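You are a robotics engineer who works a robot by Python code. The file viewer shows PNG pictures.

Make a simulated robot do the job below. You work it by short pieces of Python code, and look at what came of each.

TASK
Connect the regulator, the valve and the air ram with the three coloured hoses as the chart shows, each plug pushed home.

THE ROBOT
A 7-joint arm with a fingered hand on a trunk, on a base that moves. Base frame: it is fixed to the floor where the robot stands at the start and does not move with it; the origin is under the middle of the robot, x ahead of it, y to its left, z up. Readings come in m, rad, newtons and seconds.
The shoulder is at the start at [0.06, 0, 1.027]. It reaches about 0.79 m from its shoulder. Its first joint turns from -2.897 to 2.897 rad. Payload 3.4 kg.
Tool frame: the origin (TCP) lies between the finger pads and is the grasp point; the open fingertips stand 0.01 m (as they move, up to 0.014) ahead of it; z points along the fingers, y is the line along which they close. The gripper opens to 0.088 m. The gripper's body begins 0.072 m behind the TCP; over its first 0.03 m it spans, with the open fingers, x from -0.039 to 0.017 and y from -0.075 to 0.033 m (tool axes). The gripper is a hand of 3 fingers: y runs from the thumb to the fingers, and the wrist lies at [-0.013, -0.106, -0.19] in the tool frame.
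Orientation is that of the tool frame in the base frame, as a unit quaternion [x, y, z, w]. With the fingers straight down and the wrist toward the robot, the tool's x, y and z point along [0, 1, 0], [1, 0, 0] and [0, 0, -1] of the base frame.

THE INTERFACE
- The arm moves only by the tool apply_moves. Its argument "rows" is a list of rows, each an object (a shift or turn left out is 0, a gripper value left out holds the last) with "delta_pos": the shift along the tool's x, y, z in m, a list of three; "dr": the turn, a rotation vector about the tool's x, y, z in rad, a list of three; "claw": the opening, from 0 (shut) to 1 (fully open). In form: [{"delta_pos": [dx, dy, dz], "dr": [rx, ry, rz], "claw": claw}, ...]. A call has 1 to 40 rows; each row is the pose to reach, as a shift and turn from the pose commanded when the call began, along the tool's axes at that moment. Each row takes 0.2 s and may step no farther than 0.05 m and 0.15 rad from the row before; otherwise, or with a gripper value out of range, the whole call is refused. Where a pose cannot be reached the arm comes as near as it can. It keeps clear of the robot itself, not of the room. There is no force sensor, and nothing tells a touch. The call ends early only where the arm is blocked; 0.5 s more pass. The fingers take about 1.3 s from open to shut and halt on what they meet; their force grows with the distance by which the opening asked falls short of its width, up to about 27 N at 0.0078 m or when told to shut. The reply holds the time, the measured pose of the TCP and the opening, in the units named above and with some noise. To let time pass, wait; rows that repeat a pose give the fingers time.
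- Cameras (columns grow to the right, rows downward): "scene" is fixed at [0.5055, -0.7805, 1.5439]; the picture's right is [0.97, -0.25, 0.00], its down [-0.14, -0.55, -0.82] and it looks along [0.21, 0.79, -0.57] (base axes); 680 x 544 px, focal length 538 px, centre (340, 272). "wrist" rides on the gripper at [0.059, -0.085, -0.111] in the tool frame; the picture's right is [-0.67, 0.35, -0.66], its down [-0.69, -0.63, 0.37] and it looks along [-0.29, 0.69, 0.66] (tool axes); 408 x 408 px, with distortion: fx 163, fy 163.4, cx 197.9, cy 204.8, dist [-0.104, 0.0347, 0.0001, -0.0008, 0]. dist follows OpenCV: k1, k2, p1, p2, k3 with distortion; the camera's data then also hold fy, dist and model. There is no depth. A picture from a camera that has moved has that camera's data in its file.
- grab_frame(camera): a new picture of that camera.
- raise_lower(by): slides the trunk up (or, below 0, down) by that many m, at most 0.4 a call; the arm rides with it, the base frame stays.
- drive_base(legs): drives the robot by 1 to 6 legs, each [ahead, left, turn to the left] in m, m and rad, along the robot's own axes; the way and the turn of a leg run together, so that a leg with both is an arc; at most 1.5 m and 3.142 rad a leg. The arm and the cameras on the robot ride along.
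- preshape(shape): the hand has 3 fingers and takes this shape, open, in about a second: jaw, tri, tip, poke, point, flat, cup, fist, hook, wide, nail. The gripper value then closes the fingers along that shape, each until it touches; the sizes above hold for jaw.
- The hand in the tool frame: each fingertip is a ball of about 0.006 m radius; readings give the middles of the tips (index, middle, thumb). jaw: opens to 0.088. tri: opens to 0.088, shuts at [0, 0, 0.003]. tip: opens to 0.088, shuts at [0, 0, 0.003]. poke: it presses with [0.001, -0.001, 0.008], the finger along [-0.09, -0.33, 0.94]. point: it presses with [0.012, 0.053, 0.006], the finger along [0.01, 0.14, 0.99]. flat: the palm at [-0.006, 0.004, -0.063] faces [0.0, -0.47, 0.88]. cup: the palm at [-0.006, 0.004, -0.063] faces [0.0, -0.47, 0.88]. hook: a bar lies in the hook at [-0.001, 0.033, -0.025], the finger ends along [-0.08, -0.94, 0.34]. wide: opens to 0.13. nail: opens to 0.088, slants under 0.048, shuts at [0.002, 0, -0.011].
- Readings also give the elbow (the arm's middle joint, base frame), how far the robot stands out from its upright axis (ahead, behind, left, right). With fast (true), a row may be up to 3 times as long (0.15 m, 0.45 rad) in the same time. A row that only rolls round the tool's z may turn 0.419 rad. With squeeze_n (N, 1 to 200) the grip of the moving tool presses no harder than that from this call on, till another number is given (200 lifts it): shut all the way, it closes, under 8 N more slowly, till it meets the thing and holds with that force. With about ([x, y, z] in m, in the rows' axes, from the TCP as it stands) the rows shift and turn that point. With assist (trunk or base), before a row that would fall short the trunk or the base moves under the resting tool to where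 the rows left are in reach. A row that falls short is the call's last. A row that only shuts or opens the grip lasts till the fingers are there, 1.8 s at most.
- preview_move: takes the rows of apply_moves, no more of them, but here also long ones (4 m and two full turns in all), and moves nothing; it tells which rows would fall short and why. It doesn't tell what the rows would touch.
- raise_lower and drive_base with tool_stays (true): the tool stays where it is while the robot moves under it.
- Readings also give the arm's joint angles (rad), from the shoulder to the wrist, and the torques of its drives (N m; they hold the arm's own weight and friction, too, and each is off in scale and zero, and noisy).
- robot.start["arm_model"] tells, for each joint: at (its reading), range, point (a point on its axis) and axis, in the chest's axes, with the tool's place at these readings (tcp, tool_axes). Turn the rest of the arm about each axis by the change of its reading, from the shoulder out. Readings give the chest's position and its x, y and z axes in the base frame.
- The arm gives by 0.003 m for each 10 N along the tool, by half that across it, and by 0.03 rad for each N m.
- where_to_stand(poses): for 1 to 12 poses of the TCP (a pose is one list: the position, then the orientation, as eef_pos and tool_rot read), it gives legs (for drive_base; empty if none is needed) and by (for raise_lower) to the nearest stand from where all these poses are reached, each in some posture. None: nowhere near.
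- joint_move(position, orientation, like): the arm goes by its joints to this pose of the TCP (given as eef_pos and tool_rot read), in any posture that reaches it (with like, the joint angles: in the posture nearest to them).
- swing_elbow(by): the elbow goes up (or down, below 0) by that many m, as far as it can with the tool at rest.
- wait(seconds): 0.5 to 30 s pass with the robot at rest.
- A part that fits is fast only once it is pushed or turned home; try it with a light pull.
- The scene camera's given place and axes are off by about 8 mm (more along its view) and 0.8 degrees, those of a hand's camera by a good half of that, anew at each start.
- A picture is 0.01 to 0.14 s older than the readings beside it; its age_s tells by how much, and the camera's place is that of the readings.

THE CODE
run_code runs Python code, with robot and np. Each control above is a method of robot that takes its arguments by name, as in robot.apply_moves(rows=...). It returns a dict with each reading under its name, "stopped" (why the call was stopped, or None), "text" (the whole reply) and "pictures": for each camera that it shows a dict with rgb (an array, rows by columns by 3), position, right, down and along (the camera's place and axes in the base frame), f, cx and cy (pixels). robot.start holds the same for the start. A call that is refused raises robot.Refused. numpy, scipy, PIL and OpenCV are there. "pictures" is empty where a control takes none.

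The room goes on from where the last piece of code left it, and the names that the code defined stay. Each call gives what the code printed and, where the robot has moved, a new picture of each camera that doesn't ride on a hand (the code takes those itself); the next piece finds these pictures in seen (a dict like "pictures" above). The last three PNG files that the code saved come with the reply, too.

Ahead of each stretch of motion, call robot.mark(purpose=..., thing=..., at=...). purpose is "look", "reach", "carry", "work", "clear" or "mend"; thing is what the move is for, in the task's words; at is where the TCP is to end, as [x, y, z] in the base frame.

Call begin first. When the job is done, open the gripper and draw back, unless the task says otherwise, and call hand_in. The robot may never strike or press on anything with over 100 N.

Request:
begin()

```text
The code runs in /workdir/runs/start0.
clock: 0.0
eef_pos: [0.4192, -0.0902, 1.2103]
tool_rot: [0.707, 0.707, 0.0, -0.001]
finger_gap: 0.0876
shape: jaw
fingertips: [[0.0044, 0.0494, 0.0016], [-0.0091, 0.0501, 0.0033], [0.0, -0.05, 0.0012]]
joint angles: [0.209, -0.202, -0.143, 1.517, 0.195, 1.22, -0.368]
joint torques: [0.0, -3.66, 0.26, -4.52, 0.23, -0.38, 0.02]
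elbow: [0.041, -0.0014, 1.2903]
trunk travel left (down, up): [-0.5, 0.09]
robot x, y, heading: [0.0001, -0.0004, 0.004]
stands out: [0.482, 0.245, 0.243, 0.237]
chest position: [-0.0005, -0.001, 1.0271]
chest axes: [[1.0, 0.0, 0.0006], [0.0, 1.0, -0.0004], [-0.0006, 0.0004, 1.0]]
at 0 s; pictures: scene
```

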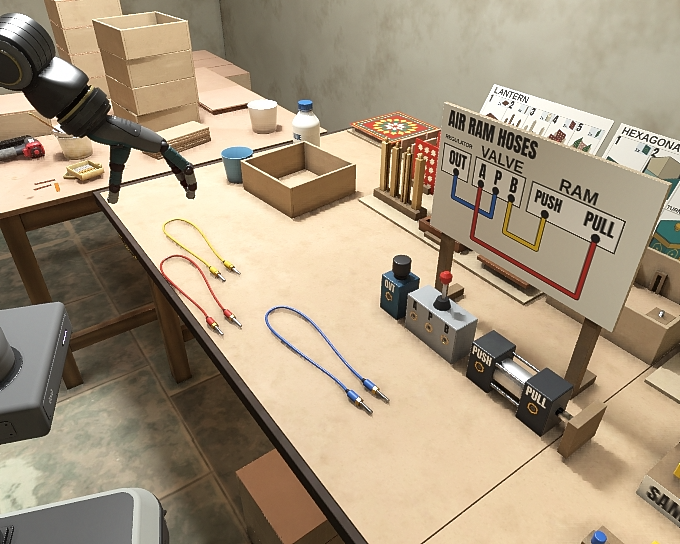

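```python
import numpy as np, cv2
from PIL import Image
print({k:v for k,v in robot.start.items() if k not in('pictures','text')})
s=robot.start['pictures']['scene']
print({k:v for k,v in s.items() if k!='rgb'})
im=Image.fromarray(s['rgb'])
im.crop((360,90,680,460)).resize((1120,1295),Image.LANCZOS).save('a.png')
im.crop((140,200,420,430)).resize((1260,1035),Image.LANCZOS).save('b.png')
w=robot.grab_frame(camera='wrist')
print({k:v for k,v in w.items() if k not in('pictures',)})
p=w['pictures']['wrist']
print({k:v for k,v in p.items() if k!='rgb'})
Image.fromarray(p['rgb']).resize((1020,1020),Image.LANCZOS).save('c.png')
```

```text
{'stopped': None, 'clock': 0.0, 'eef_pos': [0.4192, -0.0902, 1.2103], 'tool_rot': [0.707, 0.707, 0.0, -0.001], 'finger_gap': 0.0876, 'shape': 'jaw', 'fingertips': [[0.0044, 0.0494, 0.0016], [-0.0091, 0.0501, 0.0033], [0.0, -0.05, 0.0012]], 'joint angles': [0.209, -0.202, -0.143, 1.517, 0.195, 1.22, -0.368], 'joint torques': [0.0, -3.66, 0.26, -4.52, 0.23, -0.38, 0.02], 'elbow': [0.041, -0.0014, 1.2903], 'trunk travel left (down, up)': [-0.5, 0.09], 'robot x, y, heading': [0.0001, -0.0004, 0.004], 'stands out': [0.482, 0.245, 0.243, 0.237], 'chest position': [-0.0005, -0.001, 1.0271], 'chest axes': [[1.0, 0.0, 0.0006], [0.0, 1.0, -0.0004], [-0.0006, 0.0004, 1.0]], 'arm_model': {'at': [0.20874, -0.20316, -0.14399, 1.51669, 0.19618, 1.21946, -0.36879], 'range': [[-2.86234, 2.86234], [-1.46608, 2.05949], [-2.56563, 2.56563], [0.03491, 2.56563], [-2.86234, 2.86234], [-2.00713, 2.00713], [-3.00197, 3.00197]], 'point': [[0.0605, -0.0004, -0.1532], [0.0606, -0.0004, 0.0003], [0.0452, 0.0028, 0.0768], [0.0408, -0.0013, 0.2622], [0.1225, -0.033, 0.3203], [0.314, -0.1045, 0.3735], [0.3562, -0.1045, 0.3175]], 'axis': [[-0.0006, 0.0004, -1.0], [0.2073, 0.9783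, 0.0003], [-0.1968, 0.0414, 0.9796], [0.3426, 0.939, 0.0291], [0.9067, -0.3386, 0.2516], [0.2881, 0.9327, 0.2172], [0.6014, 0.0003, -0.7989]], 'slides': [False, False, False, False, False, False, False], 'tcp': [0.4199, -0.0917, 0.1836], 'tool_axes': [[0.0, 1.0, 0.0004], [1.0, 0.0, -0.0005], [-0.0005, 0.0004, -1.0]]}}
{'position': array([ 0.5055, -0.7805,  1.5439]), 'right': array([ 0.9675, -0.2527,  0.    ]), 'down': array([-0.1448, -0.5544, -0.8196]), 'along': array([ 0.2071,  0.793 , -0.573 ]), 'f': 537.9, 'cx': 340.0, 'cy': 272.0, 'age_s': 0.065}
{'stopped': None, 'text': 'taken', 'taken': ''}
{'position': array([ 0.3328, -0.0321,  1.3214]), 'right': array([ 0.3477, -0.6693,  0.6566]), 'down': array([-0.6287, -0.686 , -0.3663]), 'along': array([ 0.6956, -0.2855, -0.6593]), 'f': 163.0, 'cx': 197.9, 'cy': 204.8, 'fy': 163.4, 'dist': array([-1.04e-01,  3.47e-02,  1.00e-04, -8.00e-04,  0.00e+00]), 'model': 'radial', 'age_s': 0.04}
at 0 s; pictures: a.png, b.png, c.png
```

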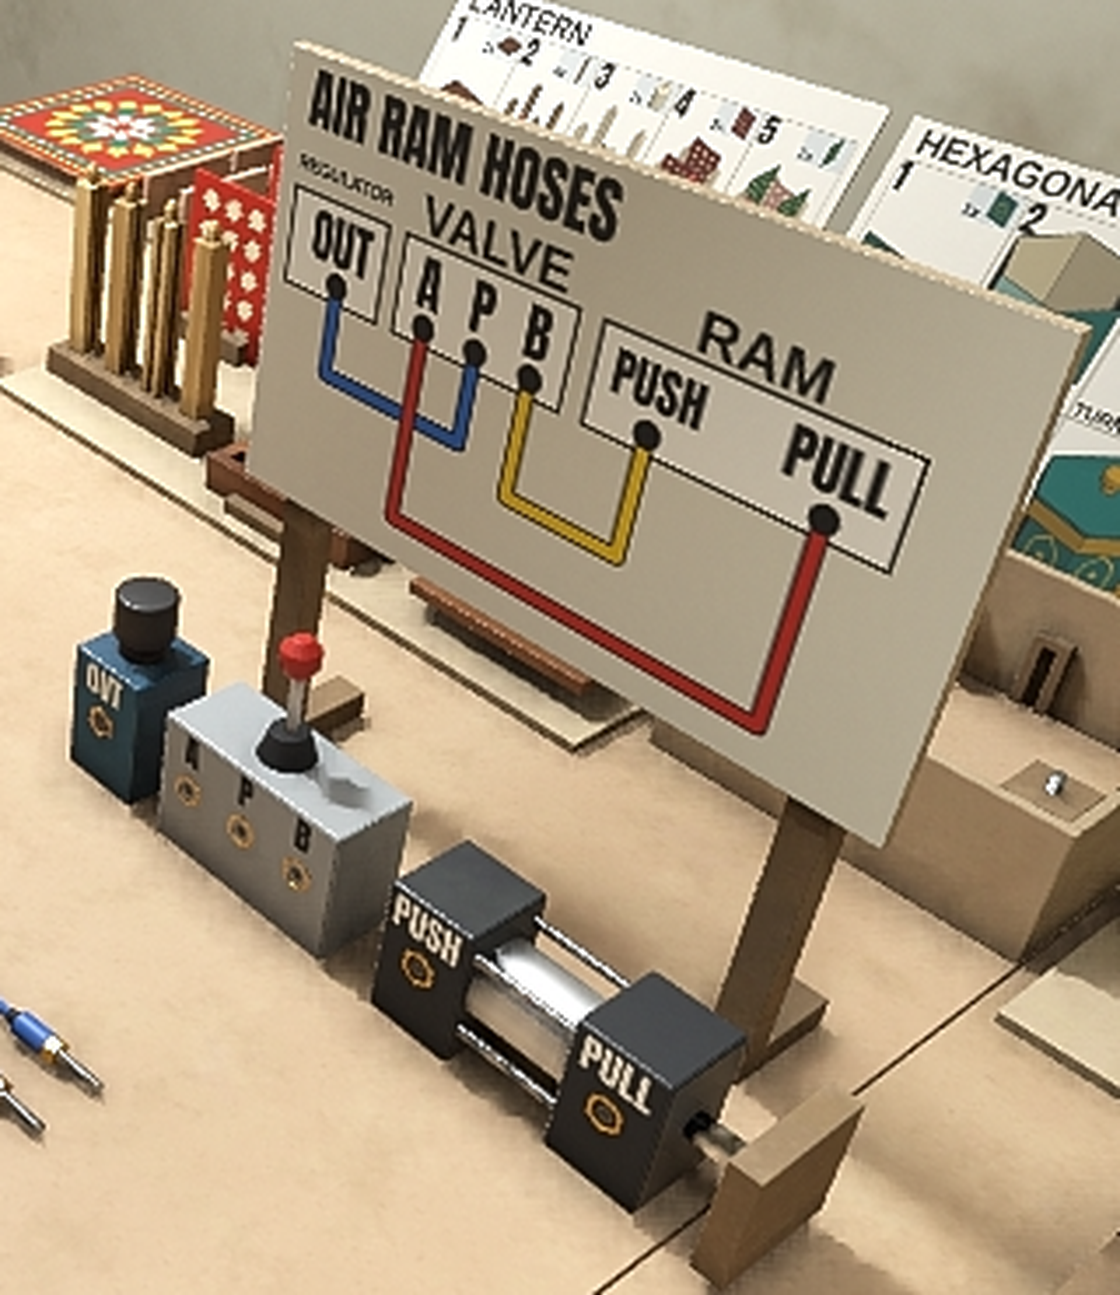

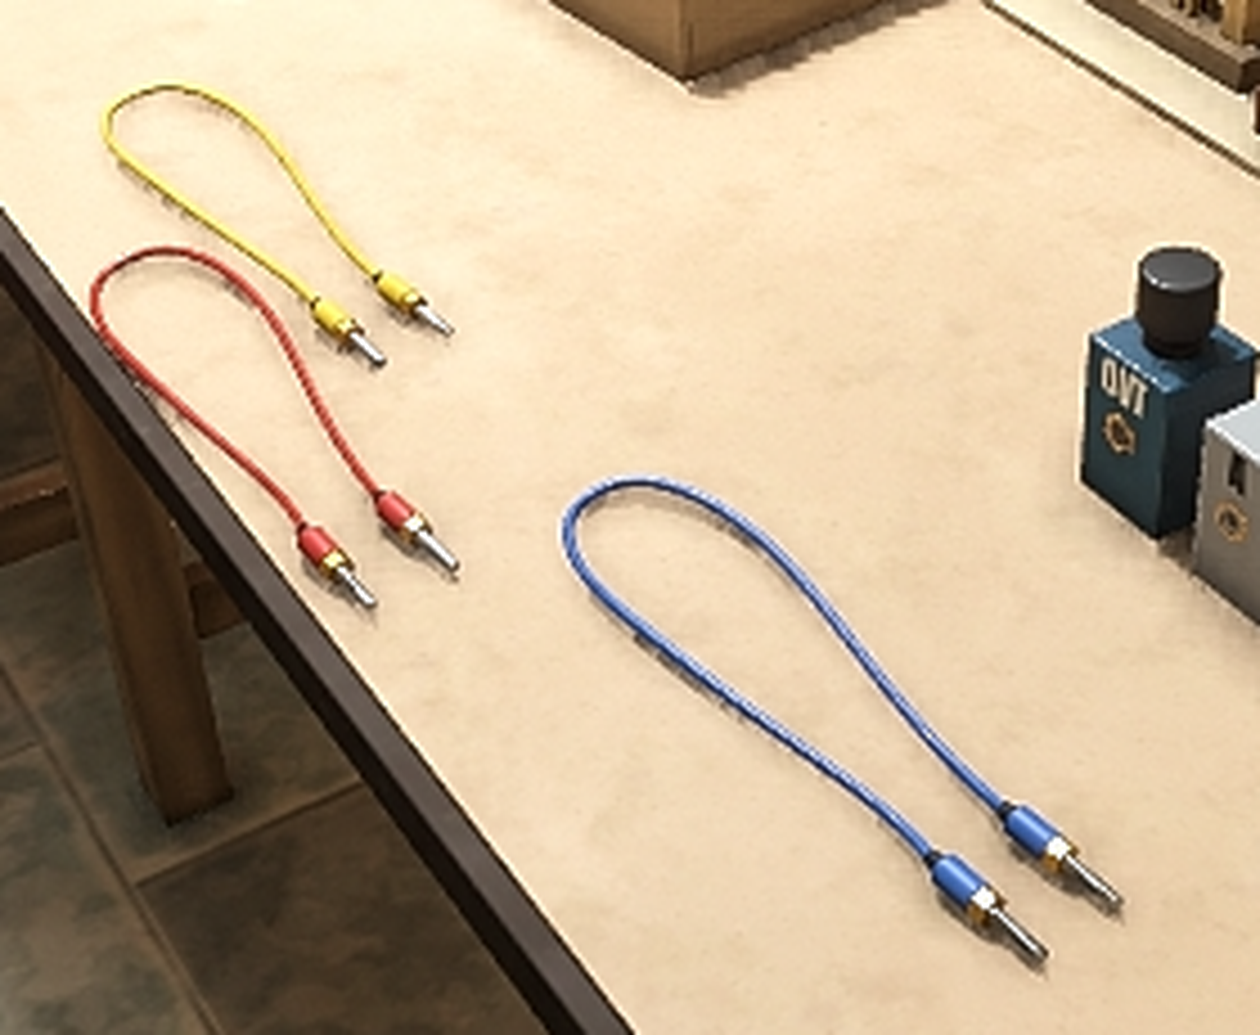

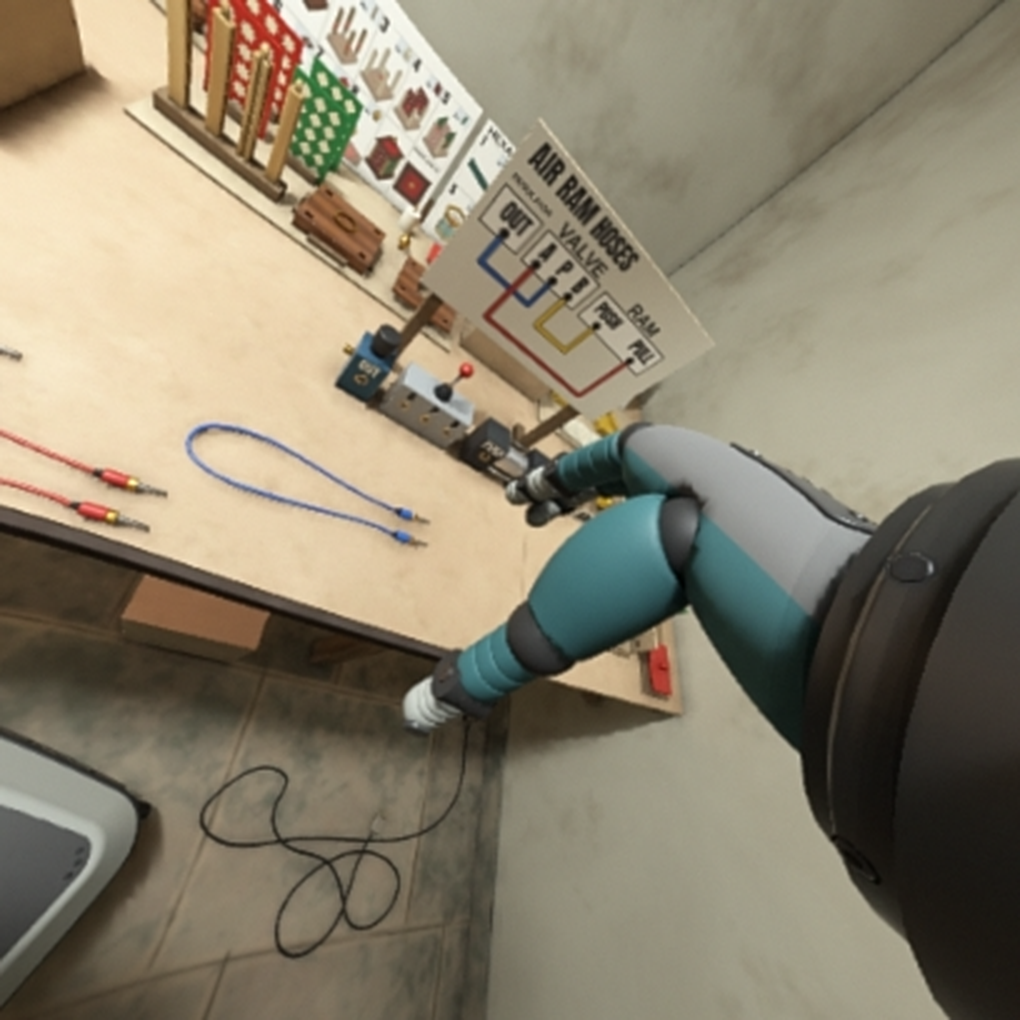

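```python
from scipy.spatial.transform import Rotation as Rot
from PIL import ImageDraw
np.set_printoptions(precision=4,suppress=True,linewidth=150)
S0=s; W0=p
def camR(c): 
    M=np.array([c['right'],c['down'],c['along']]).T
    u,_,vt=np.linalg.svd(M); return u@vt
def Kof(c): return np.array([[c['f'],0,c['cx']],[0,c.get('fy',c['f']),c['cy']],[0,0,1.]])
def ray(c,uv):
    if 'dist' in c:
        x=cv2.undistortPointsIter(np.array([[uv]],float),Kof(c),np.array(c['dist']),None,None,(3,100,1e-10))[0,0]
    else: x=[(uv[0]-c['cx'])/c['f'],(uv[1]-c['cy'])/c['f']]
    d=camR(c)@np.array([x[0],x[1],1.]); return np.array(c['position']),d/np.linalg.norm(d)
def proj(c,P):
    P=np.atleast_2d(P).astype(float); X=(P-np.array(c['position']))@camR(c)
    uv,_=cv2.projectPoints(X,np.zeros(3),np.zeros(3),Kof(c),np.array(c.get('dist',np.zeros(5)),float))
    return uv[:,0]
def tri(obs):
    A=np.zeros((3,3));b=np.zeros(3);rs=[ray(c,uv) for c,uv in obs]
    for o,d in rs:
        M=np.eye(3)-np.outer(d,d);A+=M;b+=M@o
    P=np.linalg.solve(A,b)
    return P,np.array([np.linalg.norm(np.cross(P-o,d)) for o,d in rs])
def onz(c,uv,z):
    o,d=ray(c,uv); return o+d*(z-o[2])/d[2]
def zoom(c,box,k,name,grid=10,pts=None):
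    x0,y0,x1,y1=box
    im=Image.fromarray(c['rgb']).crop(box).resize(((x1-x0)*k,(y1-y0)*k),Image.BICUBIC)
    d=ImageDraw.Draw(im)
    if grid:
      for x in range((x0//grid+1)*grid,x1,grid):
        X=(x-x0+.5)*k; d.line([X,0,X,8],fill=(255,0,255)); d.text((X+2,8),str(x),fill=(255,0,255))
      for y in range((y0//grid+1)*grid,y1,grid):
        Y=(y-y0+.5)*k; d.line([0,Y,8,Y],fill=(255,0,255)); d.text((10,Y-5),str(y),fill=(255,0,255))
    if pts is not None:
      for u,v in pts:
        X=(u-x0+.5)*k;Y=(v-y0+.5)*k; d.line([X-5,Y,X+5,Y],fill=(0,255,0)); d.line([X,Y-5,X,Y+5],fill=(0,255,0))
    im.save(name)
zoom(W0,(0,120,220,230),6,'a.png')
zoom(S0,(370,245,610,465),5,'b.png')
def b2(u,v): return ((u/4.5+140-.5),(v/4.5+200-.5))
def c2(u,v): return (u/2.5-.5,v/2.5-.5)
def a2(u,v): return (u/3.5+360-.5,v/3.5+90-.5)
for n,a,b in [('redtip near',b2(374,603),c2(148,527)),('redtip far',b2(456,568),c2(166,493)),('blue near',b2(1044,958),c2(425,544)),('blue far',b2(1118,902),c2(428,521)),('ytip',b2(383,362),c2(21,356)),
  ('OUT',a2(100,720),c2(362,380)),('A',a2(187,790),c2(405,403)),('P',a2(240,830),c2(422,417)),('B',a2(295,875),c2(440,430)),('ball',a2(301,655),c2(467,370)),('PUSH',a2(418,969),c2(483,458)),('chart tl',a2(297,42),c2(541,118)),('chart tr',a2(1088,327),c2(714,343))]:
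    print(n,*tri([(S0,a),(W0,b)]))
```

```text
redtip near [0.4808 0.0905 0.8028] [0.002 0.002]
redtip far [0.5206 0.1091 0.8002] [0.0013 0.0013]
blue near [ 0.7203 -0.177   0.7936] [0.0007 0.0007]
blue far [ 0.7574 -0.1584  0.7953] [0.0005 0.0005]
ytip [0.5136 0.2732 0.821 ] [0.015 0.015]
OUT [0.8335 0.0751 0.8438] [0.0028 0.0028]
A [0.8645 0.0035 0.8434] [0.0008 0.0008]
P [ 0.8828 -0.0315  0.8356] [0.0013 0.0013]
B [ 0.9005 -0.0697  0.83  ] [0.0017 0.0017]
ball [ 0.9084 -0.0276  0.9514] [0.0011 0.0011]
PUSH [ 0.9272 -0.1627  0.8382] [0.0031 0.0031]
chart tl [0.9371 0.12   1.2363] [0.0009 0.0009]
chart tr [ 1.0872 -0.2662  1.2359] [0.0003 0.0003]
at 0 s; pictures: a.png, b.png
```

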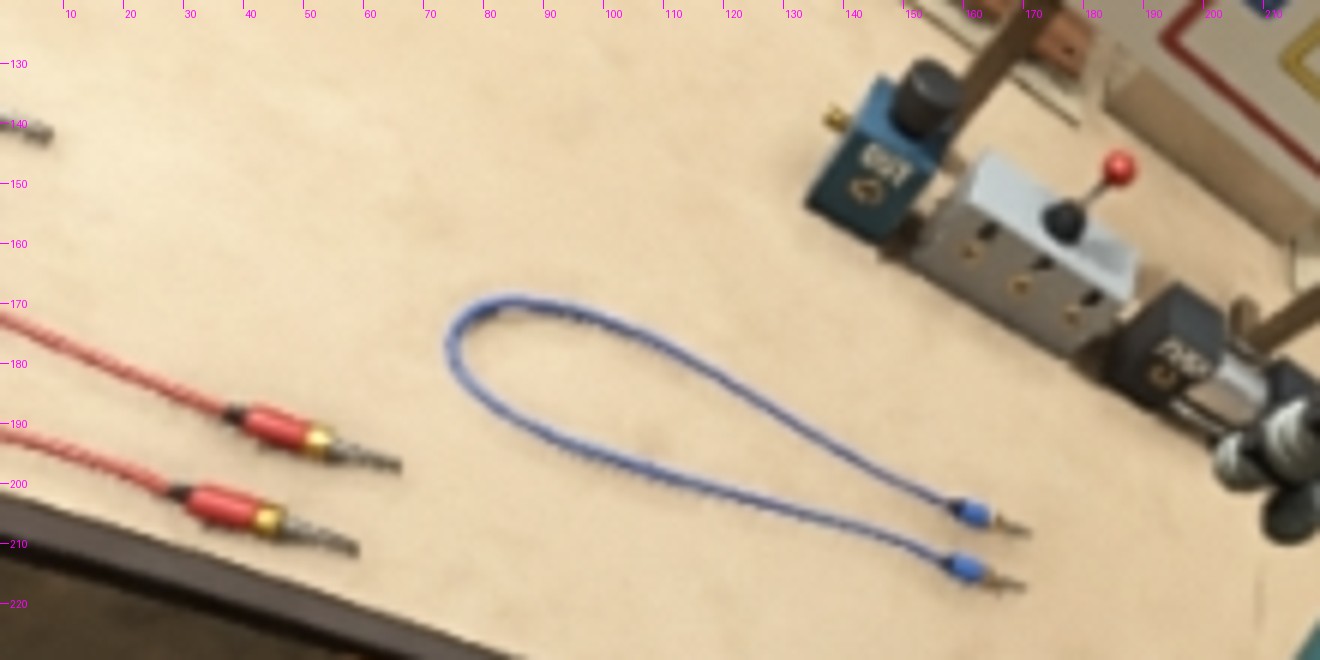

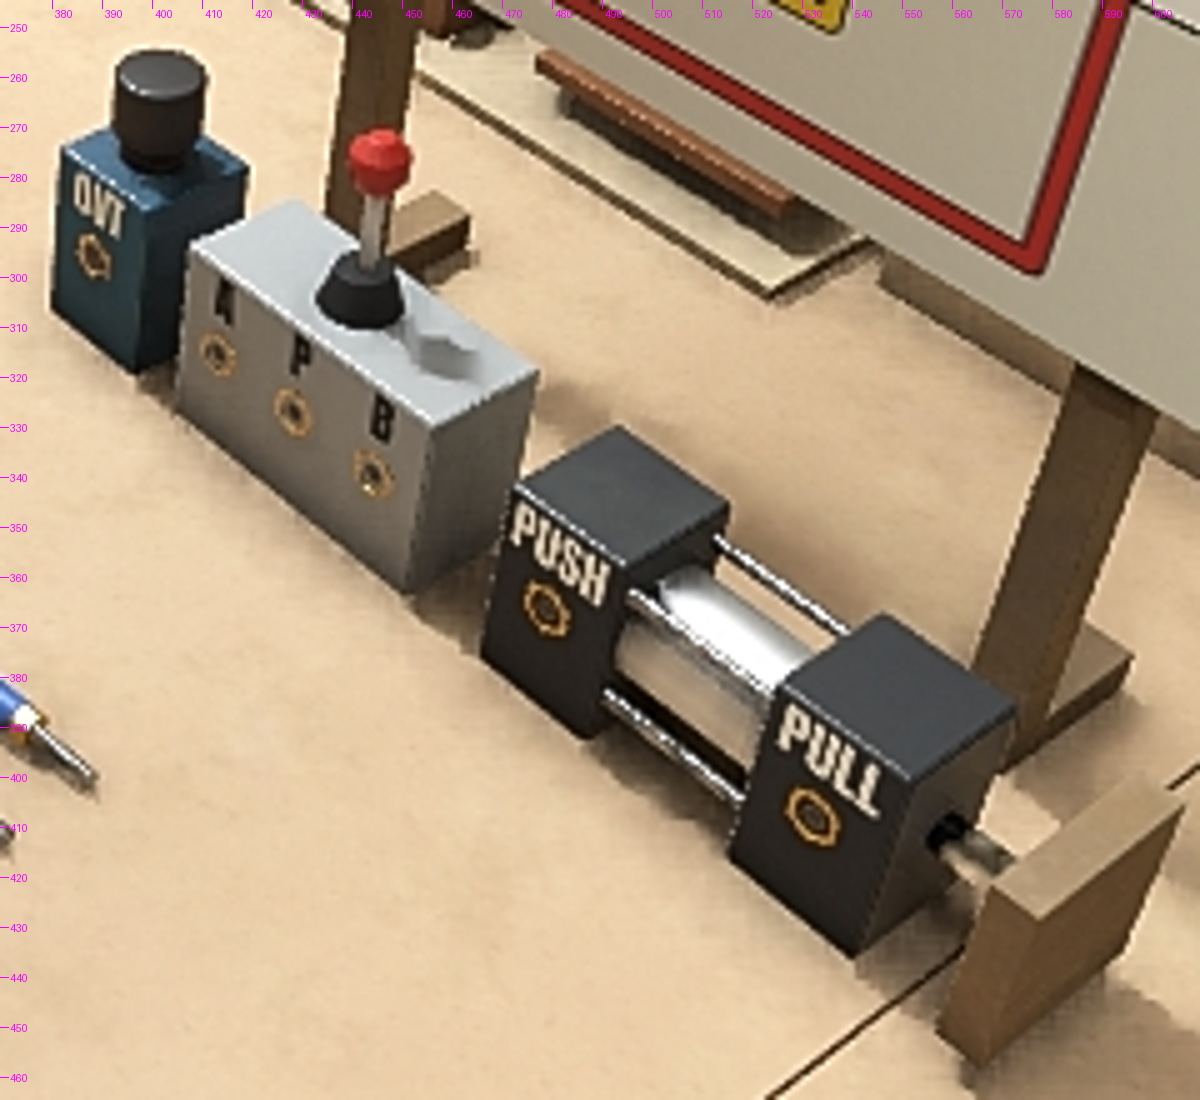

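```python
def topview(c,z,x0,x1,y0,y1,res,name,grid=0.05):
    xs=np.arange(x1,x0,-res);ys=np.arange(y1,y0,-res)
    X,Y=np.meshgrid(xs,ys,indexing='ij')
    P=np.stack([X,Y,np.full_like(X,z)],-1).reshape(-1,3)
    Xc=(P-np.array(c['position']))@camR(c)
    x=Xc[:,0]/Xc[:,2];y=Xc[:,1]/Xc[:,2]
    if 'dist' in c:
        k1,k2,p1,p2,k3=c['dist'];r2=x*x+y*y;g=1+k1*r2+k2*r2*r2
        x,y=x*g+2*p1*x*y+p2*(r2+2*x*x),y*g+p1*(r2+2*y*y)+2*p2*x*y
    u=(x*c['f']+c['cx']);v=(y*c.get('fy',c['f'])+c['cy']);u[Xc[:,2]<=0]=-10
    out=cv2.remap(c['rgb'],u.reshape(X.shape).astype('f4'),v.reshape(X.shape).astype('f4'),cv2.INTER_CUBIC)
    im=Image.fromarray(out);d=ImageDraw.Draw(im)
    for gx in np.arange(np.ceil(x0/grid)*grid,x1,grid):
        r=(x1-gx)/res; d.line([0,r,10,r],fill=(255,0,255)); d.text((12,r-5),'%.3f'%gx,fill=(255,0,255))
        for gy in np.arange(np.ceil(y0/grid)*grid,y1,grid):
            q=(y1-gy)/res; d.line([q-2,r,q+2,r],fill=(255,0,255));d.line([q,r-2,q,r+2],fill=(255,0,255))
    for gy in np.arange(np.ceil(y0/grid)*grid,y1,grid):
        q=(y1-gy)/res; d.text((q-12,10),'%.3f'%gy,fill=(255,0,255))
    im.save(name)
topview(S0,0.795,0.25,1.15,-0.5,0.7,0.001,'a.png')
topview(W0,0.795,0.25,1.15,-0.5,0.7,0.001,'b.png')
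```

```text
at 0 s; pictures: a.png, b.png
```

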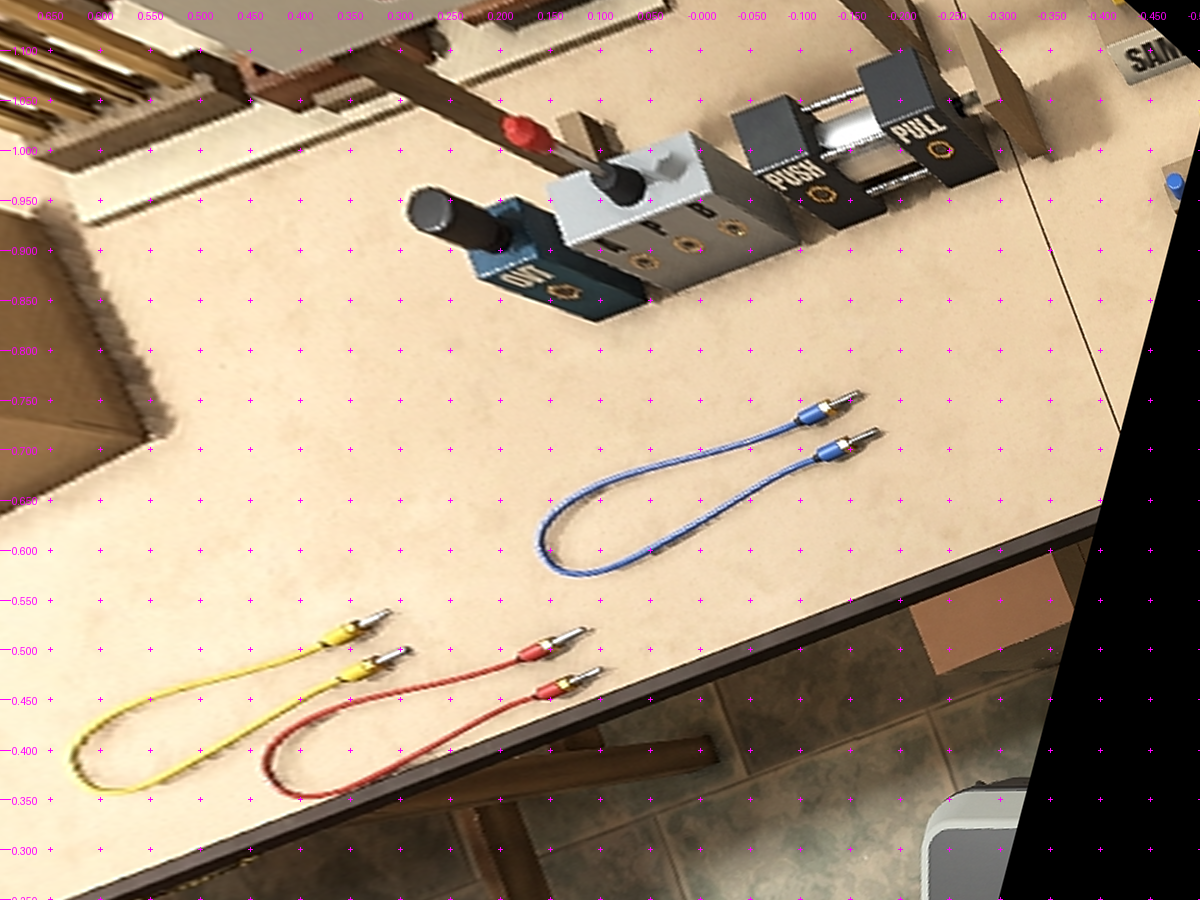

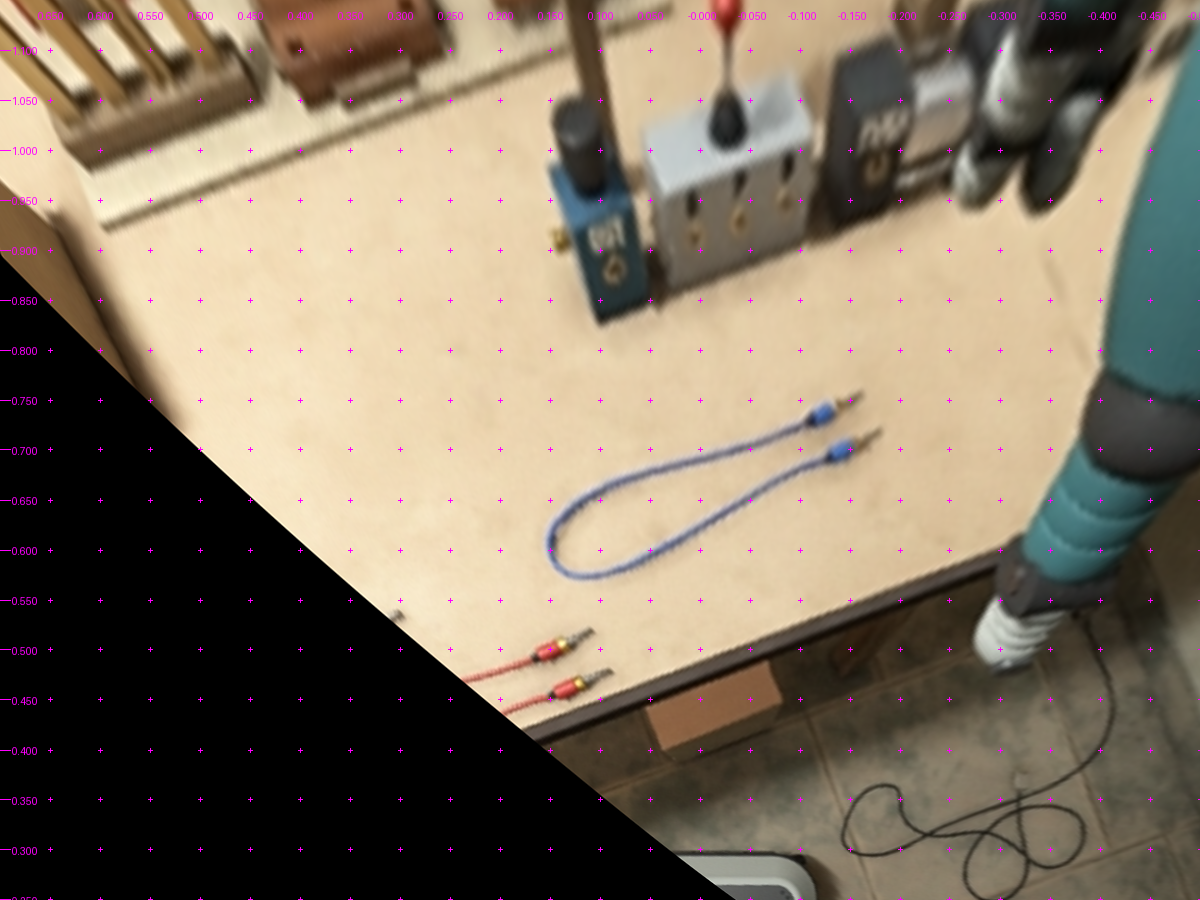

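```python
def snap(cam,n=6):
    L=[robot.grab_frame(camera=cam)['pictures'][cam] for _ in range(n)]
    c=dict(L[0])
    c['rgb']=np.mean([l['rgb'].astype(float) for l in L],0).round().astype('u1')
    for k in('position','right','down','along'): c[k]=np.mean([l[k] for l in L],0)
    c['sd']=np.std([l['position'] for l in L],0); c['sdr']=np.std([l['along'] for l in L],0)
    c['pn']=np.std([l['rgb'].astype(float) for l in L],0).mean()
    return c
W0=snap('wrist');S0=snap('scene')
print(W0['position'],W0['sd'],W0['sdr'],W0['pn'],S0['sd'],S0['pn'])
topview(W0,0.0,-0.4,1.2,-1.4,0.6,0.002,'a.png',0.1)
topview(S0,0.0,-0.1,1.5,-0.6,1.4,0.002,'b.png',0.1)
# table edge direction from scene
e=[onz(S0,uv,0.79) for uv in [(100,197),(180,305),(365,540)]]
print(e,np.degrees(np.arctan2(*(e[2]-e[0])[[1,0]]))+90)
AM=robot.start['arm_model']
q0=np.array(AM['at']);RNG=np.array(AM['range']);PT=np.array(AM['point']);AX=np.array(AM['axis']);AX/=np.linalg.norm(AX,axis=1)[:,None]
def fk(q,allp=False):
    R=np.eye(3);t=np.zeros(3);pts=[];axs=[]
    for i in range(7):
        pts.append(R@PT[i]+t);axs.append(R@AX[i])
        Ri=Rot.from_rotvec(AX[i]*(q[i]-q0[i])).as_matrix()
        t=R@(PT[i]-Ri@PT[i])+t;R=R@Ri
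    P=R@np.array(AM['tcp'])+t;M=R@np.array(AM['tool_axes']).T
    return (P,M,np.array(pts),np.array(axs)) if allp else (P,M)
def ik(P,M,q,it=60):
    q=np.array(q,float)
    for _ in range(it):
        p_,m_,pts,axs=fk(q,True)
        e=np.r_[P-p_,0.3*Rot.from_matrix(M@m_.T).as_rotvec()]
        if np.linalg.norm(e)<1e-4:break
        J=np.r_[np.cross(axs,p_-pts).T,0.3*axs.T]
        dq=J.T@np.linalg.solve(J@J.T+1e-4*np.eye(6),e)
        dq*=min(1,0.2/np.abs(dq).max())
        q=np.clip(q+dq,RNG[:,0],RNG[:,1])
    return q,np.linalg.norm(e)
print(fk(np.zeros(7),True)[2])
```

```text
[ 0.3328 -0.0321  1.3214] [0. 0. 0.] [0. 0. 0.] 6.161663313396204 [0. 0. 0.] 0.690725188139469
[array([0.1695, 0.8351, 0.79  ]), array([0.3971, 0.2285, 0.79  ]), array([ 0.6437, -0.3925,  0.79  ])] 21.118994496697894
[[ 0.0605 -0.0004 -0.1532]
 [ 0.0606 -0.0004  0.0003]
 [ 0.0606 -0.0005  0.0784]
 [ 0.095  -0.0005  0.2607]
 [ 0.0608 -0.0006  0.3601]
 [ 0.0609 -0.0007  0.5714]
 [ 0.0609 -0.0007  0.6415]]
at 0 s; pictures: a.png, b.png
```

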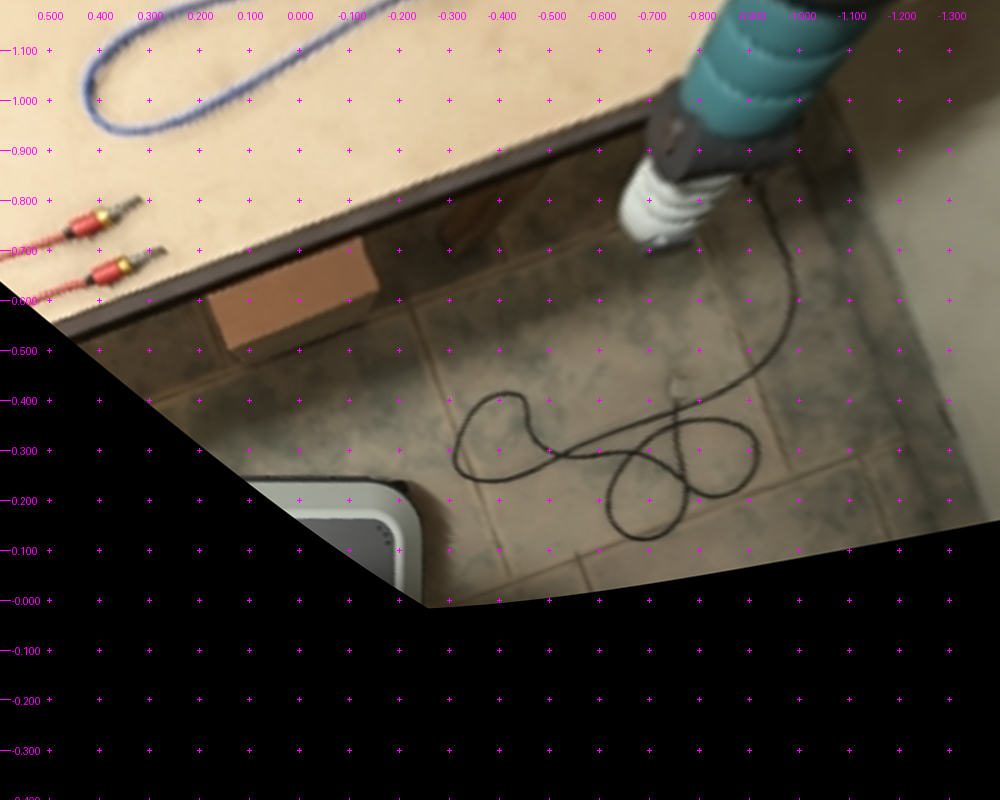

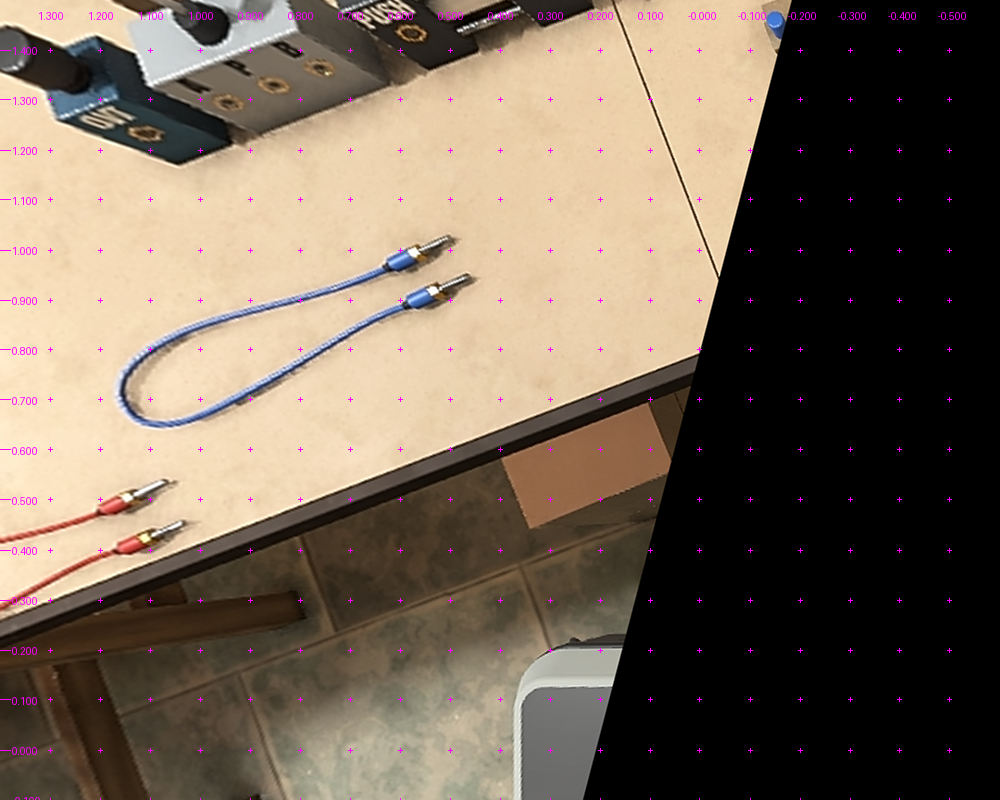

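```python
YAW=np.radians(21.1);Z=np.array([0,0,1.])
N=np.array([np.cos(YAW),np.sin(YAW),0]);L=np.array([-np.sin(YAW),np.cos(YAW),0])
def T(n,l,z): return n*N+l*L+z*Z
def toT(P): P=np.asarray(P);return np.stack([P@N,P@L,P@Z],-1)
def ori(d,th,roll=0):
    d=np.array(d,float);d/=np.linalg.norm(d);th=np.radians(th)
    up=Z-d*(Z@d);up/=np.linalg.norm(up)
    z=np.sin(th)*d-np.cos(th)*up;x=-np.cos(th)*d-np.sin(th)*up
    return Rot.from_rotvec(d*np.radians(roll)).as_matrix()@np.array([x,np.cross(z,x),z]).T
def ikw(P,M,bn,bl,q,h=YAW,cz=1.027):
    Rb=Rot.from_euler('z',h).as_matrix()
    return ik(Rb.T@(P-T(bn,bl,cz)),Rb.T@M,q)
for bl in(-0.2,-0.3,-0.4,-0.55):
    print('base l',bl)
    q=q0
    for nm,P,M in [('blue',T(.65,-.39,.8),ori(-L,15)),('OUT',T(.79,-.228,.84),ori(N,15)),('P',T(.79,-.345,.84),ori(N,15)),('B',T(.79,-.39,.84),ori(N,15)),('PUSH',T(.79,-.484,.84),ori(N,15)),('PULL',T(.79,-.6,.84),ori(N,15)),('red',T(.5,-.05,.8),ori(-L,15)),('yel',T(.615,.16,.8),ori(-L,15))]:
        q,e=ikw(P,M,0.17,bl,q0)
        print(' ',nm,q.round(2),round(e,4))
for n_,uv in [('OUT',(388,295.3)),('A',(413,315)),('P',(428,326.5)),('B',(443.8,339)),('PUSH',(478.8,366.3)),('PULL',(532,407.8))]:
    print(n_,toT(onz(S0,uv,0.838)))
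```

```text
base l -0.2
  blue [ 0.99  0.61  0.59  2.08  0.77 -0.21 -1.51] 0.0
  OUT [ 0.2   1.05 -0.11  0.95  0.85  1.22 -2.25] 0.0
  P [ 0.42  1.4  -0.18  0.31  0.86  1.55 -2.19] 0.0039
  B [ 0.49  1.43 -0.2   0.27  0.88  1.58 -2.23] 0.0225
  PUSH [ 0.63  1.51 -0.26  0.1   0.92  1.67 -2.28] 0.0654
  PULL [ 0.73  1.38 -0.31  0.32  0.96  1.64 -2.41] 0.1326
  red [ 1.1  -0.75  1.97  2.49  0.03  0.15  0.92] 0.0
  yel [-0.45  1.08  0.79  1.37 -1.54  1.25  1.63] 0.0
base l -0.3
  blue [-0.19  0.48 -0.38  2.21 -0.08 -0.2  -0.09] 0.0
  OUT [ 0.04  0.97 -0.04  1.1   0.83  1.04 -2.15] 0.0
  P [ 0.22  1.08 -0.12  0.91  0.85  1.25 -2.26] 0.0
  B [ 0.3   1.18 -0.15  0.73  0.85  1.36 -2.26] 0.0
  PUSH [ 0.48  1.42 -0.2   0.28  0.87  1.58 -2.23] 0.02
  PULL [ 0.65  1.53 -0.27  0.08  0.92  1.67 -2.29] 0.0724
  red [ 1.15 -0.83  2.12  2.16 -0.02  0.41  1.1 ] 0.0
  yel [-0.88  1.46  0.77  0.48 -1.49  1.38  1.28] 0.0001
base l -0.4
  blue [ 0.1   0.46  0.26  2.21 -2.    0.42  1.91] 0.0
  OUT [-0.1   0.99  0.05  1.07  0.76  0.9  -1.97] 0.0
  P [ 0.07  0.98 -0.05  1.09  0.84  1.07 -2.17] 0.0
  B [ 0.14  1.01 -0.08  1.03  0.85  1.14 -2.22] 0.0
  PUSH [ 0.29  1.16 -0.15  0.76  0.85  1.35 -2.26] 0.0
  PULL [ 0.5   1.43 -0.21  0.26  0.88  1.59 -2.24] 0.0266
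  red [ 1.28 -0.96  2.26  1.74 -0.02  0.67  1.17] 0.0
  yel [-0.99  1.5   0.74  0.37 -1.5   1.37  1.29] 0.0773
base l -0.55
  blue [ 0.01  0.69  0.65  1.98 -1.66  0.83  1.73] 0.0
  OUT [-0.34  1.24  0.15  0.61  0.48  0.88 -1.53] 0.0
  P [-0.15  1.01  0.07  1.02  0.72  0.87 -1.89] 0.0
  B [-0.08  0.98  0.04  1.08  0.77  0.92 -2.  ] 0.0
  PUSH [ 0.05  0.97 -0.04  1.09  0.83  1.05 -2.16] 0.0
  PULL [ 0.23  1.09 -0.12  0.89  0.85  1.27 -2.26] 0.0
  red [ 1.63 -1.38  2.4   0.66  0.04  1.24  1.21] 0.0001
  yel [-1.12  1.55  0.73  0.17 -1.52  1.37  1.25] 0.2059
OUT [ 0.8132 -0.2222  0.838 ]
A [ 0.8121 -0.3034  0.838 ]
P [ 0.8121 -0.3478  0.838 ]
B [ 0.8114 -0.3929  0.838 ]
PUSH [ 0.8106 -0.4837  0.838 ]
PULL [ 0.8097 -0.603   0.838 ]
at 0 s; pictures: none, as the robot has not moved
```

```python
ST={'r':robot.start}
def show(r):
    print('t',r['clock'],'stop',r['stopped'],'TCP(T)',toT(np.array(r['eef_pos'])),'gap',r['finger_gap'],'q',np.array(r['joint angles']).round(2),'base',r['robot x, y, heading'])
def pose(r=None):
    r=r or ST['r'];return np.array(r['eef_pos']),Rot.from_quat(r['tool_rot']).as_matrix()
def base(r=None):
    r=r or ST['r'];ca=np.array(r['chest axes']);return np.array(r['robot x, y, heading'][:2]),np.arctan2(ca[0][1],ca[0][0])
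def drive_to(n,l,h=YAW,**kw):
    b,hd=base();d=T(n,l,0)[:2]-b
    c_,s_=np.cos(hd),np.sin(hd);d=np.array([[c_,s_],[-s_,c_]])@d;th=h-hd
    if abs(th)<0.02: th=0;V=np.eye(2)
    else: V=np.array([[np.sin(th),-(1-np.cos(th))],[1-np.cos(th),np.sin(th)]])/th
    a=np.linalg.solve(V,d)
    r=robot.drive_base(legs=[[float(a[0]),float(a[1]),float(th)]],**kw);ST['r']=r;ST['cmd']=pose(r);show(r);return r
robot.mark(purpose='reach',thing='blue hose',at=list(T(.65,-.39,.8)))
r=drive_to(0.17,-0.33)
W1=snap('wrist');W1['pose']=pose()
r=robot.raise_lower(by=-0.12);ST['r']=r;ST['cmd']=pose(r);show(r);print(r['text'])
W2=snap('wrist');W2['pose']=pose()
Image.fromarray(W1['rgb']).resize((1020,1020),Image.BICUBIC).save('a.png')
Image.fromarray(W2['rgb']).resize((1020,1020),Image.BICUBIC).save('b.png')
```

```text
t 2.4 stop None TCP(T) [ 0.5957 -0.4087  1.2107] gap 0.0877 q [ 0.21 -0.2  -0.14  1.52  0.2   1.22 -0.37] base [0.285, -0.2369, 0.372]
t 4.6 stop None TCP(T) [ 0.5959 -0.4105  1.0902] gap 0.0877 q [ 0.21 -0.2  -0.14  1.52  0.2   1.22 -0.37] base [0.2848, -0.2368, 0.372]
clock: 4.6
eef_pos: [0.7037, -0.1685, 1.0902]
tool_rot: [0.563, 0.826, 0.001, 0.002]
finger_gap: 0.0877
shape: jaw
fingertips: [[0.0044, 0.0494, 0.0016], [-0.0091, 0.0501, 0.0033], [0.0, -0.05, 0.0012]]
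joint angles: [0.206, -0.202, -0.145, 1.517, 0.195, 1.218, -0.368]
joint torques: [-0.06, -4.29, 0.26, -4.44, 0.21, -0.43, -0.01]
elbow: [0.3198, -0.2206, 1.1664]
trunk travel left (down, up): [-0.38, 0.21]
robot x, y, heading: [0.2848, -0.2368, 0.372]
stands out: [0.483, 0.277, 0.275, 0.276]
chest position: [0.2796, -0.2357, 0.9064]
chest axes: [[0.9309, 0.3653, 0.0006], [-0.3653, 0.9309, -0.0004], [-0.0007, 0.0002, 1.0]]
at 5 s; pictures: scene, a.png, b.png
```

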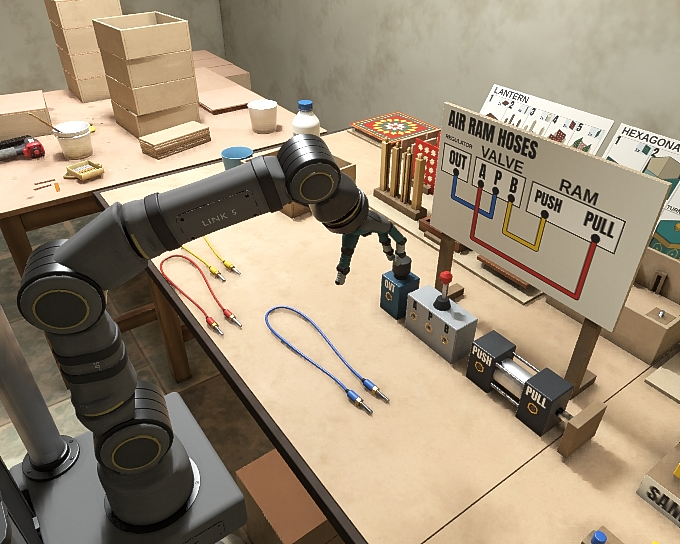

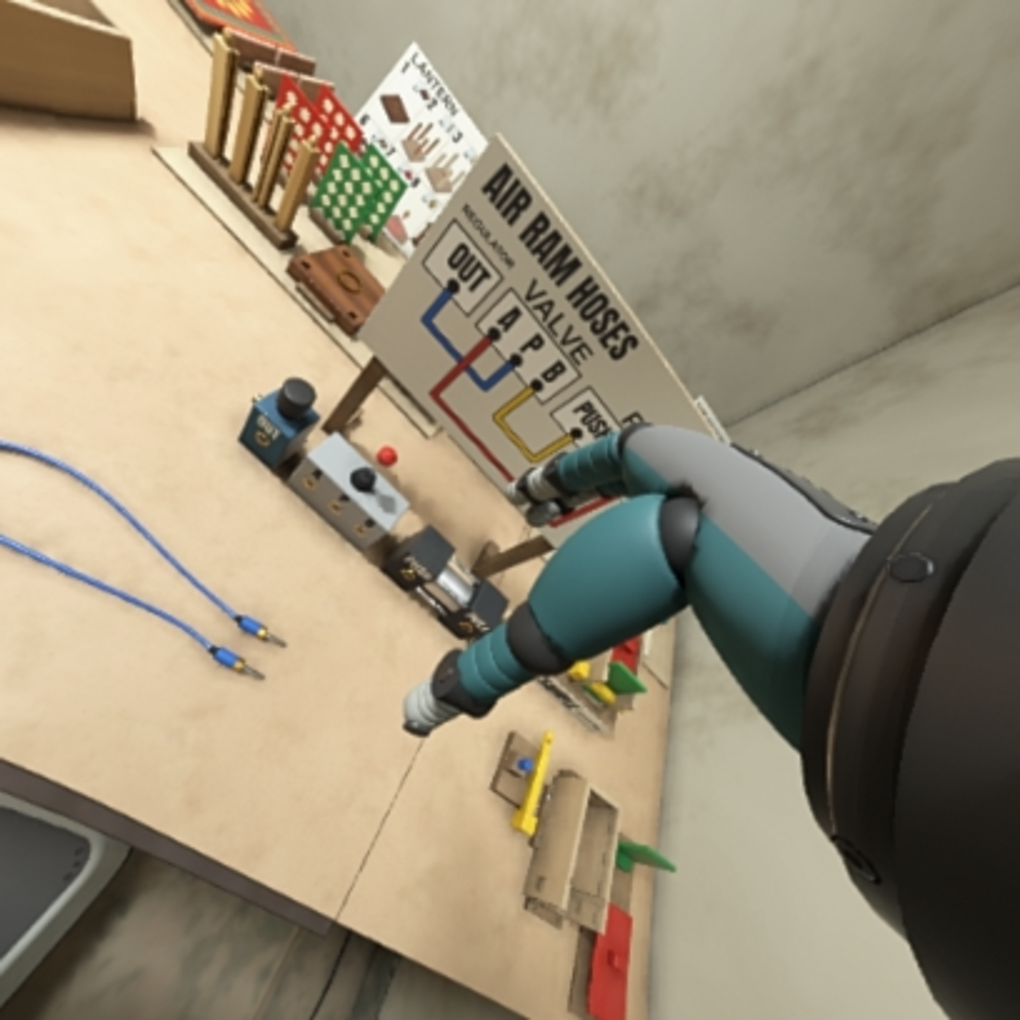

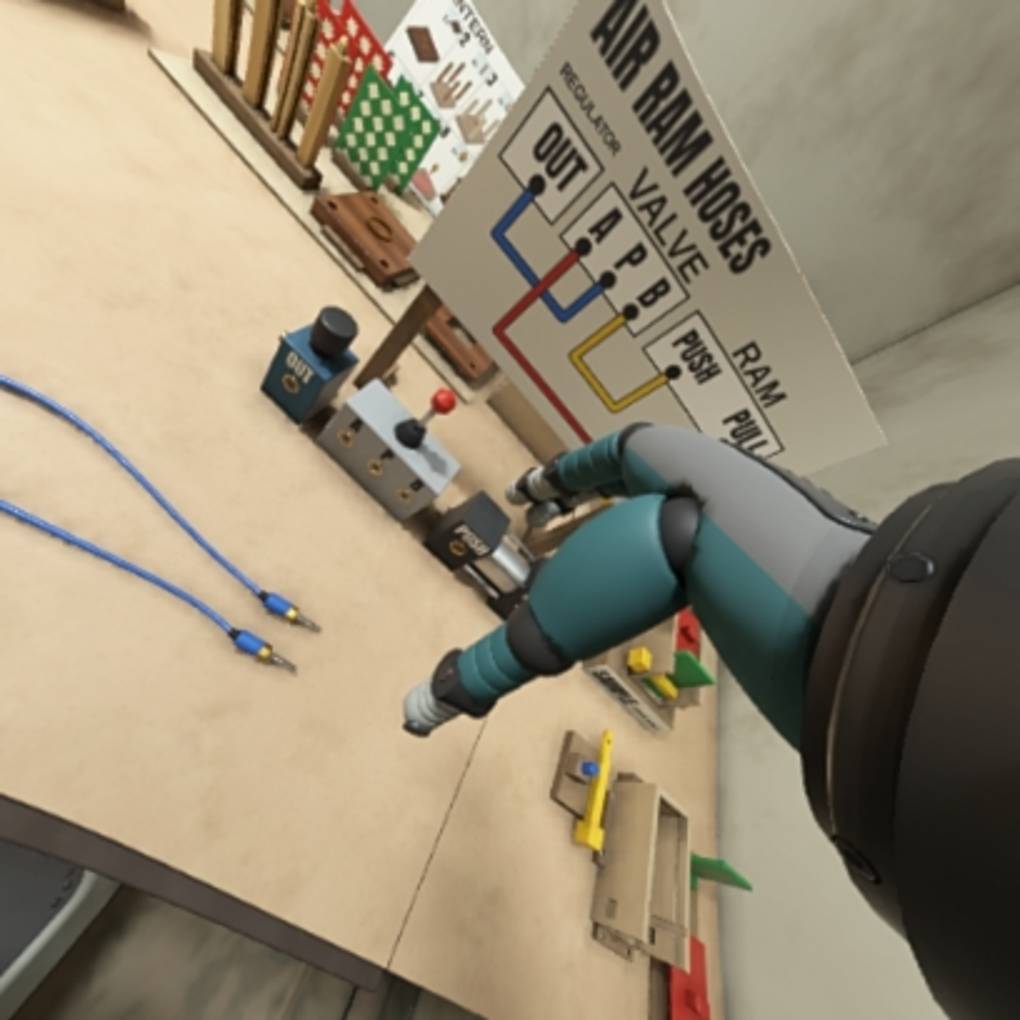

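```python
W0['pose']=pose(robot.start)
for W in(W0,W1,W2):
    P,M=W['pose'];print(M.T@(W['position']-P),Rot.from_matrix(M.T@camR(W)).as_rotvec())
for nm,a,b,c,d in [('far tip',b2(1118,902),c2(428,521),c2(285,645),c2(319,629)),('near tip',b2(1044,958),c2(425,544),c2(263,678),c2(296,670)),('far body',b2(1030,830),c2(405,514),c2(250,625),c2(279,606))]:
    P,e=tri([(S0,a),(W0,b),(W1,c),(W2,d)]);print(nm,toT(P),e)
from scipy.spatial.transform import Slerp
def rows_for(wps,start=None,step=0.04,rstep=0.12,claw0=None):
    P0,M0=start or ST['cmd'];rows=[];Pa,Ma=P0,M0;ca=ST.get('claw',1.0)
    for wp in wps:
        Pb,Mb=wp[0],wp[1];cb=wp[2] if len(wp)>2 and wp[2] is not None else ca
        st=wp[3] if len(wp)>3 else step
        rv=Rot.from_matrix(Ma.T@Mb).as_rotvec()
        k=int(max(1,np.ceil(np.linalg.norm(Pb-Pa)/st),np.ceil(np.linalg.norm(rv)/rstep)))
        for i in range(1,k+1):
            f=i/k;P=Pa+(Pb-Pa)*f;M=Ma@Rot.from_rotvec(rv*f).as_matrix()
            rows.append(dict(delta_pos=[float(v) for v in M0.T@(P-P0)],dr=[float(v) for v in Rot.from_matrix(M0.T@M).as_rotvec()],claw=float(ca+(cb-ca)*f)))
        Pa,Ma,ca=Pb,Mb,cb
    return rows,(Pa,Ma),ca
LOG=[]
def go(wps,quiet=False,**kw):
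    rk={k:kw.pop(k) for k in('step','rstep') if k in kw}
    rows,end,ca=rows_for(wps,**rk)
    r=robot.apply_moves(rows=rows,**kw);ST['r']=r;ST['claw']=ca
    ST['cmd']=end if r['stopped'] is None else pose(r)
    P,M=pose(r);LOG.append(r)
    if not quiet or r['stopped']:
        show(r);print('  err(T) mm',toT(P-end[0])*1000,'rot',toT(Rot.from_matrix(M@end[1].T).as_rotvec()),'rows',len(rows))
        if r['stopped']:print(r['text'])
    return r
def prev(wps,**kw):
    rows,_,_=rows_for(wps,**kw);print(robot.preview_move(rows=rows)['text'])
def look(n=8):
    W=snap('wrist',n);W['pose']=pose();W['r']=ST['r'];return W
def big(W,name='a.png'): Image.fromarray(W['rgb']).resize((1020,1020),Image.BICUBIC).save(name)
TH=15
wp=[(T(.651,-.385,.89),ori(-L,TH),0.36)]
prev(wp+[(T(.651,-.385,.8),ori(-L,TH)),(T(.66,-.36,.87),ori(-L,TH)),(T(.73,-.222,.84),ori(N,TH)),(T(.79,-.222,.84),ori(N,TH))])
robot.mark(purpose='reach',thing='blue hose plug',at=list(T(.651,-.385,.8)))
go(wp)
W3=look();big(W3)
```

```text
[ 0.0583 -0.0866 -0.1109] [-0.7291  0.8204  2.2807]
[ 0.0589 -0.0856 -0.1101] [-0.73    0.8143  2.2865]
[ 0.0596 -0.0857 -0.1118] [-0.7241  0.8161  2.2856]
far tip [ 0.6481 -0.4216  0.7965] [0.0012 0.0018 0.0013 0.0012]
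near tip [ 0.6066 -0.4263  0.7954] [0.0014 0.0027 0.0009 0.0024]
far body [ 0.6391 -0.3766  0.803 ] [0.0021 0.0028 0.0014 0.0024]
every row is in reach
fingertips at the last pose, as now bent (base frame): [[0.795, 0.122, 0.837], [0.807, 0.128, 0.84], [0.835, 0.032, 0.839]]
t 7.1 stop None TCP(T) [ 0.6521 -0.3829  0.8901] gap 0.0298 q [ 0.21 -0.08  0.12  2.06 -0.3   0.51  0.04] base [0.2848, -0.2368, 0.372]
  err(T) mm [1.0703 2.0836 0.1   ] rot [ 0.0024  0.002  -0.0012] rows 6
at 7 s; pictures: scene, a.png
```

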